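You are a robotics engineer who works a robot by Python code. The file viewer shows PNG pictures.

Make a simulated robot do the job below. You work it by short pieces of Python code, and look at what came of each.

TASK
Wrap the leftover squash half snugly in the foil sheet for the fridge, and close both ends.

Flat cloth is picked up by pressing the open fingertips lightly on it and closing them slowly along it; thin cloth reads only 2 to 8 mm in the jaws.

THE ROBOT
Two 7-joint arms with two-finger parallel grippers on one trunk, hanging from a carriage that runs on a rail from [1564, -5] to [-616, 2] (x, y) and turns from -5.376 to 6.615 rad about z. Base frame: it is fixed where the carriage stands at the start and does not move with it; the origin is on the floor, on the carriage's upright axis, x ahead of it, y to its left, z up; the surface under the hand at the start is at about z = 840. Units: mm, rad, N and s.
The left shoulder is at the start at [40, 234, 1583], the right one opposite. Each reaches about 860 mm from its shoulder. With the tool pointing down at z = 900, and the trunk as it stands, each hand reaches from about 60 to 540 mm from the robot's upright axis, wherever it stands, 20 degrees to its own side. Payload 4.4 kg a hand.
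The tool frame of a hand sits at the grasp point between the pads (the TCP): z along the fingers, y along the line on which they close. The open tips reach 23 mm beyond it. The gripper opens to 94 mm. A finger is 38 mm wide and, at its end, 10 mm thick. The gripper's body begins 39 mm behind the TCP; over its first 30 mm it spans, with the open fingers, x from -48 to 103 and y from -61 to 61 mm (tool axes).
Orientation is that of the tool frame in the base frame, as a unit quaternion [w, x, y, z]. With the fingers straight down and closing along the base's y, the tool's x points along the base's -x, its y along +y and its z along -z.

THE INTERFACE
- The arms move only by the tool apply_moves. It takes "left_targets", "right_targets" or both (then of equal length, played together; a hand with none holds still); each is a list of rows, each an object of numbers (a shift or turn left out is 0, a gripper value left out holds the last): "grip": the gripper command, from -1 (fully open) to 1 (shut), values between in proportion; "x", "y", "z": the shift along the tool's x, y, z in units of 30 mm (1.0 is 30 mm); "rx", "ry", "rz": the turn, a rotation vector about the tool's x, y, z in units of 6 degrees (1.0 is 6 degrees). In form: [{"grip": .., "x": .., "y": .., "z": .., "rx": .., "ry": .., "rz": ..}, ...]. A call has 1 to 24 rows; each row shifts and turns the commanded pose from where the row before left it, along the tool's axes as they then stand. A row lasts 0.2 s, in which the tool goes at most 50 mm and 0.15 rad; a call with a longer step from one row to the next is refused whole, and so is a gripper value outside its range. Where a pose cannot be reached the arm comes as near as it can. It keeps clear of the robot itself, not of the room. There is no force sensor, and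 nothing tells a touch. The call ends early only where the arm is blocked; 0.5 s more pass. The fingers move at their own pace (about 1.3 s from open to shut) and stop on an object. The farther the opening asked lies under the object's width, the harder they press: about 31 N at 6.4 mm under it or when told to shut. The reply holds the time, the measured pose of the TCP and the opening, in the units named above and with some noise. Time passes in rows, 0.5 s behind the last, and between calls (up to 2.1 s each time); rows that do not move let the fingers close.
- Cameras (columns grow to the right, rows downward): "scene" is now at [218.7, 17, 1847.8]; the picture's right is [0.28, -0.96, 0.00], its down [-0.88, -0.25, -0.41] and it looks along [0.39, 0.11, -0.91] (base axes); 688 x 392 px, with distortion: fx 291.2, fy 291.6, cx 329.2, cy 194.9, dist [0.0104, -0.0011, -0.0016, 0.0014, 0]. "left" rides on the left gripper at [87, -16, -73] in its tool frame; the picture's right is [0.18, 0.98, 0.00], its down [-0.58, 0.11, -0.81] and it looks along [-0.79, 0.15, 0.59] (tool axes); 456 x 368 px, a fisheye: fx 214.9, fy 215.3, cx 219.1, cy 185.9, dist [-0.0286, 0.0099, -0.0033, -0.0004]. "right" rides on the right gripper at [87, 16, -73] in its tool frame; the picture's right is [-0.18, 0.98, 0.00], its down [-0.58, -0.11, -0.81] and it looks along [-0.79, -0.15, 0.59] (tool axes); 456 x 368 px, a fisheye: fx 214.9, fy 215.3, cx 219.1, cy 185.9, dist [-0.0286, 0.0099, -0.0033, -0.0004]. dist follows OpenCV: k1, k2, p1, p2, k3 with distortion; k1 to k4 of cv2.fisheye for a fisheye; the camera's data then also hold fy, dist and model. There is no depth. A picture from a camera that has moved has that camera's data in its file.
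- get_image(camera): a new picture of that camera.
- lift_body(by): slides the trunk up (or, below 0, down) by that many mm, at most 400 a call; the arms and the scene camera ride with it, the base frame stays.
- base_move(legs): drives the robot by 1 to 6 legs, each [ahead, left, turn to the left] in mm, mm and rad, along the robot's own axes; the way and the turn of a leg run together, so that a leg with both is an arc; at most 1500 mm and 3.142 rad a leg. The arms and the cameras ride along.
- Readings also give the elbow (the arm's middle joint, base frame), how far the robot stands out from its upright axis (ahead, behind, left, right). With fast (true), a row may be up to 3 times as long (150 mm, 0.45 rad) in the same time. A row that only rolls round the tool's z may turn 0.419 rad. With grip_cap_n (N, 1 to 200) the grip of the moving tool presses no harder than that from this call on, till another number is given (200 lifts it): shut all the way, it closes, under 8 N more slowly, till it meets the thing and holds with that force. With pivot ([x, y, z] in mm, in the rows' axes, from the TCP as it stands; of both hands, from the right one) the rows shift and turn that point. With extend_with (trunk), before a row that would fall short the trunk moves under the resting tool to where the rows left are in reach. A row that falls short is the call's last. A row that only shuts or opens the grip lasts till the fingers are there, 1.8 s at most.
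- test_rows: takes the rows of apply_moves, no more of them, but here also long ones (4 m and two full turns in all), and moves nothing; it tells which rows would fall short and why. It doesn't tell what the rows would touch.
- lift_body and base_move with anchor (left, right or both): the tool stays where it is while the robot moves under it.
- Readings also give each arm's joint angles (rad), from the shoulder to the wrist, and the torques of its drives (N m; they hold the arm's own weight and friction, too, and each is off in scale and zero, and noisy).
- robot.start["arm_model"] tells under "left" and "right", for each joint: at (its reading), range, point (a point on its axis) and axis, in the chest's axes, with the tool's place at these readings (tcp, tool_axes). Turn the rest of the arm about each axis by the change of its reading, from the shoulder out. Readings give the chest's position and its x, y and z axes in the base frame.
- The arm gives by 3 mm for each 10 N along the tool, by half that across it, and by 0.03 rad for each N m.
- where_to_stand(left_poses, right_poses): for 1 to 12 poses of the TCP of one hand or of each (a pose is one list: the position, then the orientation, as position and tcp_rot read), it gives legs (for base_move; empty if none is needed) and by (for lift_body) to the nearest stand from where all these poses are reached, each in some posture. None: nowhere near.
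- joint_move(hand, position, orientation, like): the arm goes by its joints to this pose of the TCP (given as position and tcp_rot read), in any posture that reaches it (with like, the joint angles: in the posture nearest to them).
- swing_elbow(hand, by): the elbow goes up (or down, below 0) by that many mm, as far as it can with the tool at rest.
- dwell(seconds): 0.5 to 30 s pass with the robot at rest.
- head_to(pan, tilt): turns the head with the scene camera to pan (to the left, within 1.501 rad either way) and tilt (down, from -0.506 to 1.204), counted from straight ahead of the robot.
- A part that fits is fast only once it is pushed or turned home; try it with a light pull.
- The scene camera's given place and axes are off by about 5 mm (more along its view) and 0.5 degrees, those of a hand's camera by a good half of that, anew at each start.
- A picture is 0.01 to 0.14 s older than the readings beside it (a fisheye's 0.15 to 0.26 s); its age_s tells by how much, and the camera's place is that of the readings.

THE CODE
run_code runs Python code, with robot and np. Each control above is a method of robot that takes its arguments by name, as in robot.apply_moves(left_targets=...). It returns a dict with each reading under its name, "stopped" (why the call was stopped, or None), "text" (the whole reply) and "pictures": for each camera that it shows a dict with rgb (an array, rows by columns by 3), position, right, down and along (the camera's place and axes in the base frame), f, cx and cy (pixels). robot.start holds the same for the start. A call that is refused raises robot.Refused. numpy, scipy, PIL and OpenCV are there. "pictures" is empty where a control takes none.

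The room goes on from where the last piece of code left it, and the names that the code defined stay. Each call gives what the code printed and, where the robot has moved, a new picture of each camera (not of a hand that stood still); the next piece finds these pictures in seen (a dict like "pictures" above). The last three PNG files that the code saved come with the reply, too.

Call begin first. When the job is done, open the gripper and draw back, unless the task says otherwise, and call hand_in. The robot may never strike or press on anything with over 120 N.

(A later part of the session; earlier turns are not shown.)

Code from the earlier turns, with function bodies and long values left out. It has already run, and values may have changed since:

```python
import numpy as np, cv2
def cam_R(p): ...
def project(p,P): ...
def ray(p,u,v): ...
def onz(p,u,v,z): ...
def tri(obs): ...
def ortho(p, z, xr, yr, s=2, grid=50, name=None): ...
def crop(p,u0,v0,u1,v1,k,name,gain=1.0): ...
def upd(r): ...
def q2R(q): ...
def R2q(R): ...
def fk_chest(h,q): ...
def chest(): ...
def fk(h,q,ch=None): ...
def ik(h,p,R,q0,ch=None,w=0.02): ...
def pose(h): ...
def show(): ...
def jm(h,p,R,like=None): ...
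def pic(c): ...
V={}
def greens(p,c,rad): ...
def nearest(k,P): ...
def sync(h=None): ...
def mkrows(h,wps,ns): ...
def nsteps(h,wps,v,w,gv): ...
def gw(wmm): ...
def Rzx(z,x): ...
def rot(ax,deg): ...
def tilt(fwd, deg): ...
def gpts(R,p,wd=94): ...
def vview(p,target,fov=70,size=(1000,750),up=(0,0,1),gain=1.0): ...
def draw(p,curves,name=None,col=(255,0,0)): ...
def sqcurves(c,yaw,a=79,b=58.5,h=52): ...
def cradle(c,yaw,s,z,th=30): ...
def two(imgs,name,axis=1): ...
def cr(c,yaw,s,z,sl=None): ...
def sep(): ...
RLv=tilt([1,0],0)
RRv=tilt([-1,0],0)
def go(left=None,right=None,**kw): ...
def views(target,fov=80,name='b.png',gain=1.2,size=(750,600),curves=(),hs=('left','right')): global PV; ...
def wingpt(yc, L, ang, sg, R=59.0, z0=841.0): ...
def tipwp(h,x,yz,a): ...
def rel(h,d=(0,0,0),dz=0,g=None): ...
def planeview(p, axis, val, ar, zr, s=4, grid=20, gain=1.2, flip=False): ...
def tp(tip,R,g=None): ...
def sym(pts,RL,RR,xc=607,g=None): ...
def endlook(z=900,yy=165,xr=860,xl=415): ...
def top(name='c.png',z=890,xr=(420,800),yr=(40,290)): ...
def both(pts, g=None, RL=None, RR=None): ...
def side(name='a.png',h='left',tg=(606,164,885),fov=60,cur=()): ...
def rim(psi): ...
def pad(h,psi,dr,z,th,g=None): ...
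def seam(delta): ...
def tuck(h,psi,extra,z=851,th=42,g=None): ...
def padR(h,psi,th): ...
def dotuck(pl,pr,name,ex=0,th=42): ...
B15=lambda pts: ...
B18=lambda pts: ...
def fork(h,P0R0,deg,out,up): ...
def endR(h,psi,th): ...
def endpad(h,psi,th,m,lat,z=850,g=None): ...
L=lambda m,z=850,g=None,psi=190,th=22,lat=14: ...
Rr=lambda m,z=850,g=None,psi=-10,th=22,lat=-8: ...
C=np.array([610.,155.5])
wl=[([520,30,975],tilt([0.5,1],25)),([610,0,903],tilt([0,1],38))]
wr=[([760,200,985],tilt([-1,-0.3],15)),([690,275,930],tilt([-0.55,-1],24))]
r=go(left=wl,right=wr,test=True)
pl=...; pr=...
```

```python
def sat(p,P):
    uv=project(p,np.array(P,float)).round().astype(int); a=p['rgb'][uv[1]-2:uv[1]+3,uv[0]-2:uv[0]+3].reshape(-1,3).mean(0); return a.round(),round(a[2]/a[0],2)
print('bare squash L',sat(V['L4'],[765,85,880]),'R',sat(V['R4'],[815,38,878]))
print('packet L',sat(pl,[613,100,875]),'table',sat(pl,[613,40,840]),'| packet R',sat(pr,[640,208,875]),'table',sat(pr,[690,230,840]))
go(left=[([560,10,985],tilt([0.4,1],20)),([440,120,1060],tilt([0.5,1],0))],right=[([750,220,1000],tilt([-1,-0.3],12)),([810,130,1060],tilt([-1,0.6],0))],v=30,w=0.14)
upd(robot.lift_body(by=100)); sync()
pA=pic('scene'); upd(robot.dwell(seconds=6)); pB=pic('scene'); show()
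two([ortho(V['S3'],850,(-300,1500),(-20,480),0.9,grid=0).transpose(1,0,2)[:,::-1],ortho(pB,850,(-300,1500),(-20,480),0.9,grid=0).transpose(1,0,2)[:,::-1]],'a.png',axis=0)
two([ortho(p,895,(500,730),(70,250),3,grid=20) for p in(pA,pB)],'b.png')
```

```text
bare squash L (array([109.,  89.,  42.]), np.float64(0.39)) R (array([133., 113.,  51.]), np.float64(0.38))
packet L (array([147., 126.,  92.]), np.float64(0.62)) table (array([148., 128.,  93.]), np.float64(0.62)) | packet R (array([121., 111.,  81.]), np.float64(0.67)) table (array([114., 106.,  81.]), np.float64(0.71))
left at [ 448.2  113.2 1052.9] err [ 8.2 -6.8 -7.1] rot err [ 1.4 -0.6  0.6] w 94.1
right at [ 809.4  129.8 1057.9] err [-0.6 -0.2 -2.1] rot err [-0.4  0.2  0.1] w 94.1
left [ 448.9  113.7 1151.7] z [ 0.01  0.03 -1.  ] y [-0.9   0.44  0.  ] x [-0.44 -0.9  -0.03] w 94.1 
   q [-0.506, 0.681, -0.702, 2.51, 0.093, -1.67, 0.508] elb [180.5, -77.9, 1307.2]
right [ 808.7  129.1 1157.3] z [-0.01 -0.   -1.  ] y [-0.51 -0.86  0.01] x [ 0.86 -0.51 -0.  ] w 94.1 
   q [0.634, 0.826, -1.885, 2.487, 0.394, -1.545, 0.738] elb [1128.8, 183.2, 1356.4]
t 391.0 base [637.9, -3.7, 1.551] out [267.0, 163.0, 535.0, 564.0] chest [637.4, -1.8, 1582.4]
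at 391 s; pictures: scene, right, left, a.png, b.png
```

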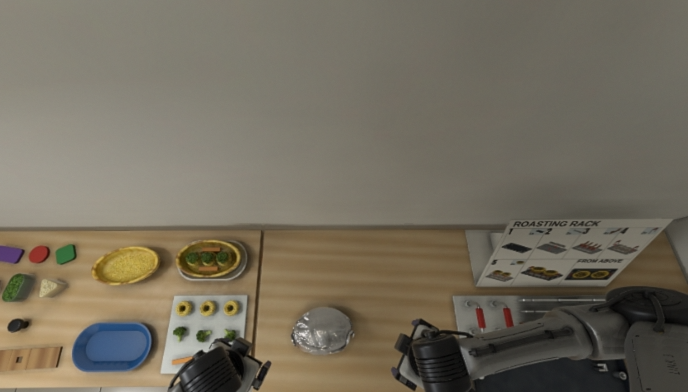

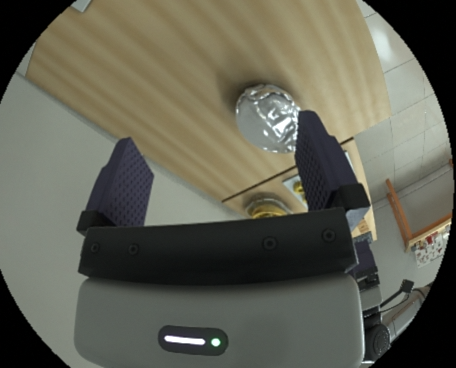

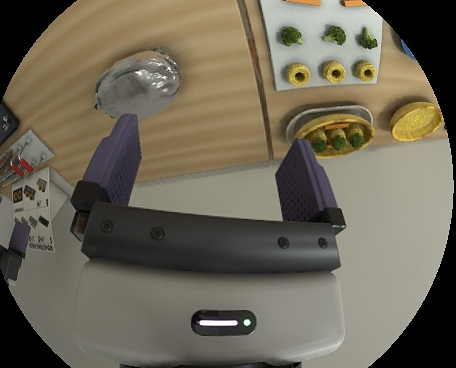

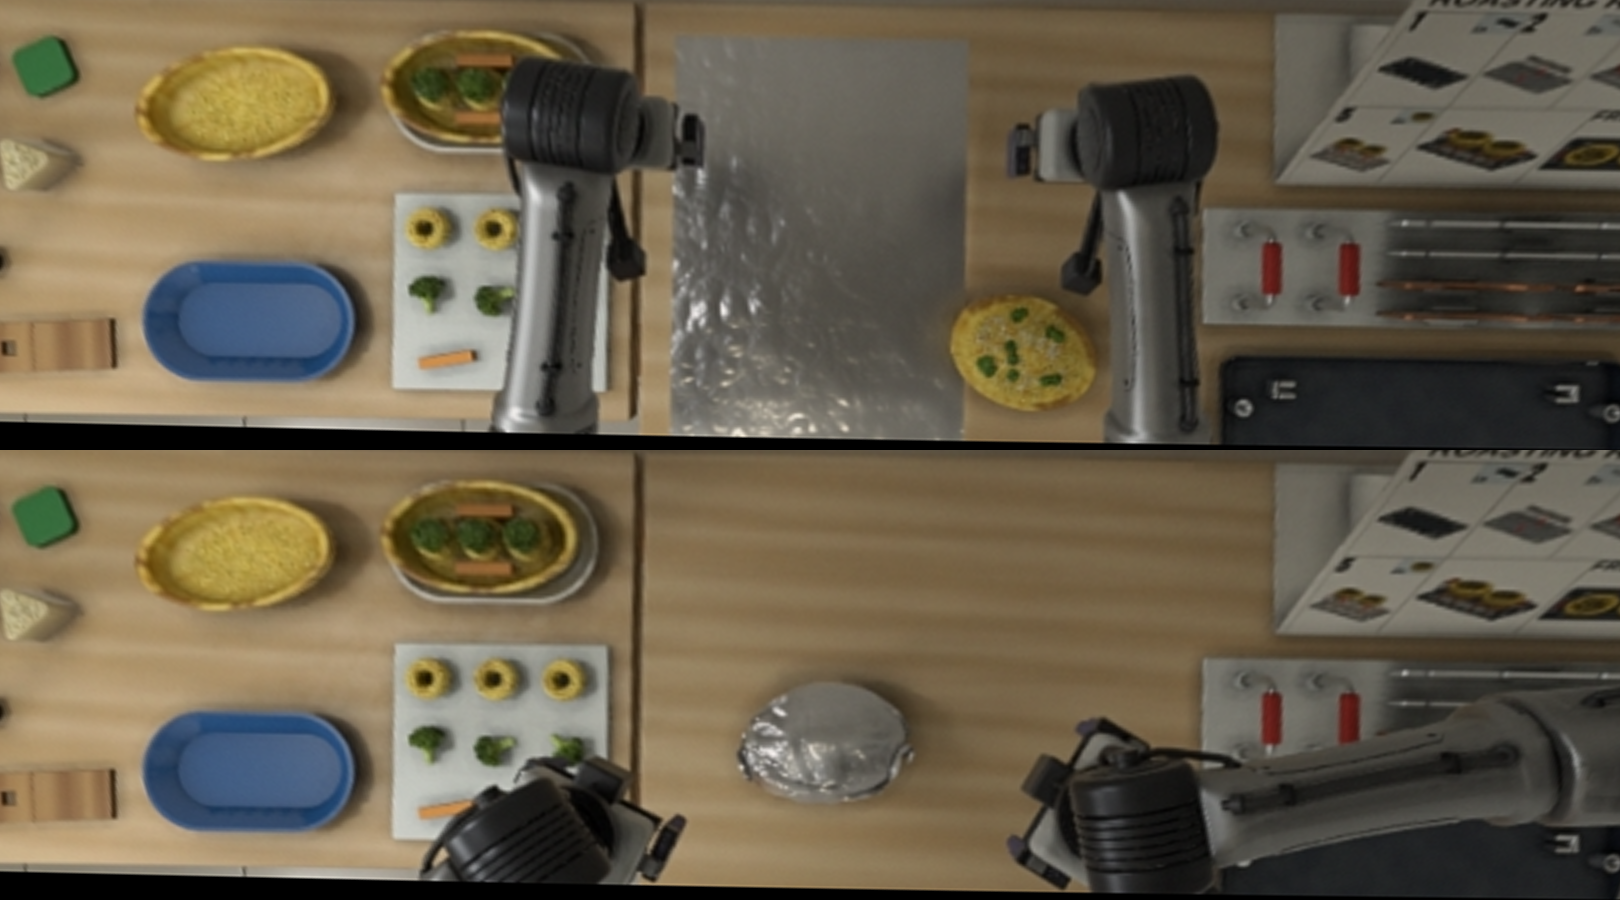

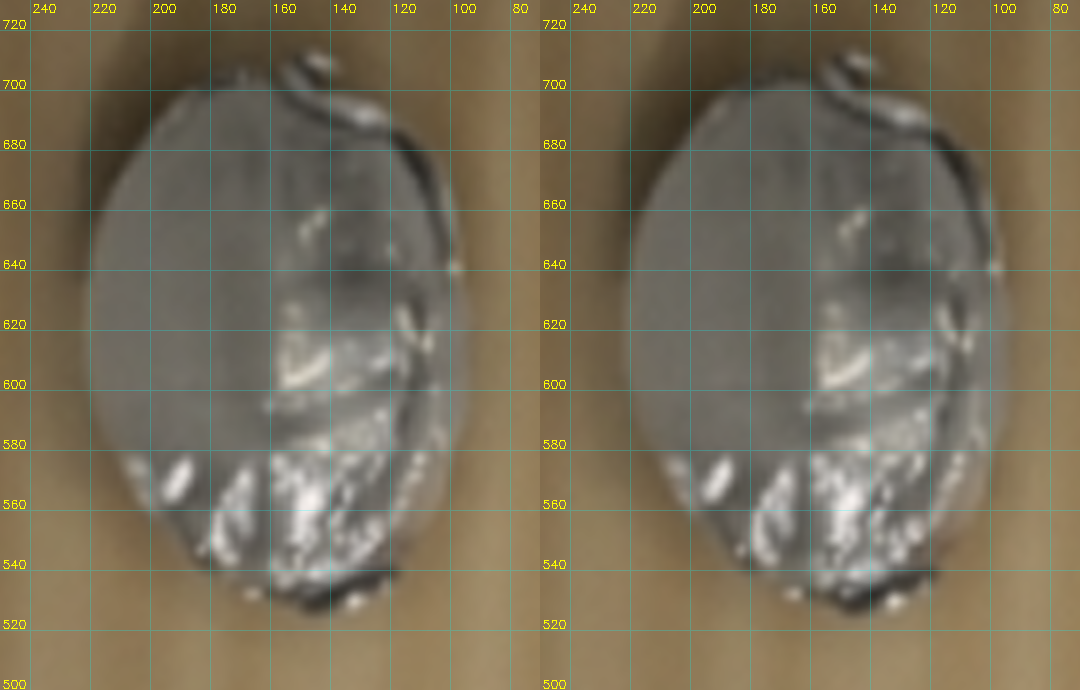

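Request:
hand_in()

```text
Handed in.
```

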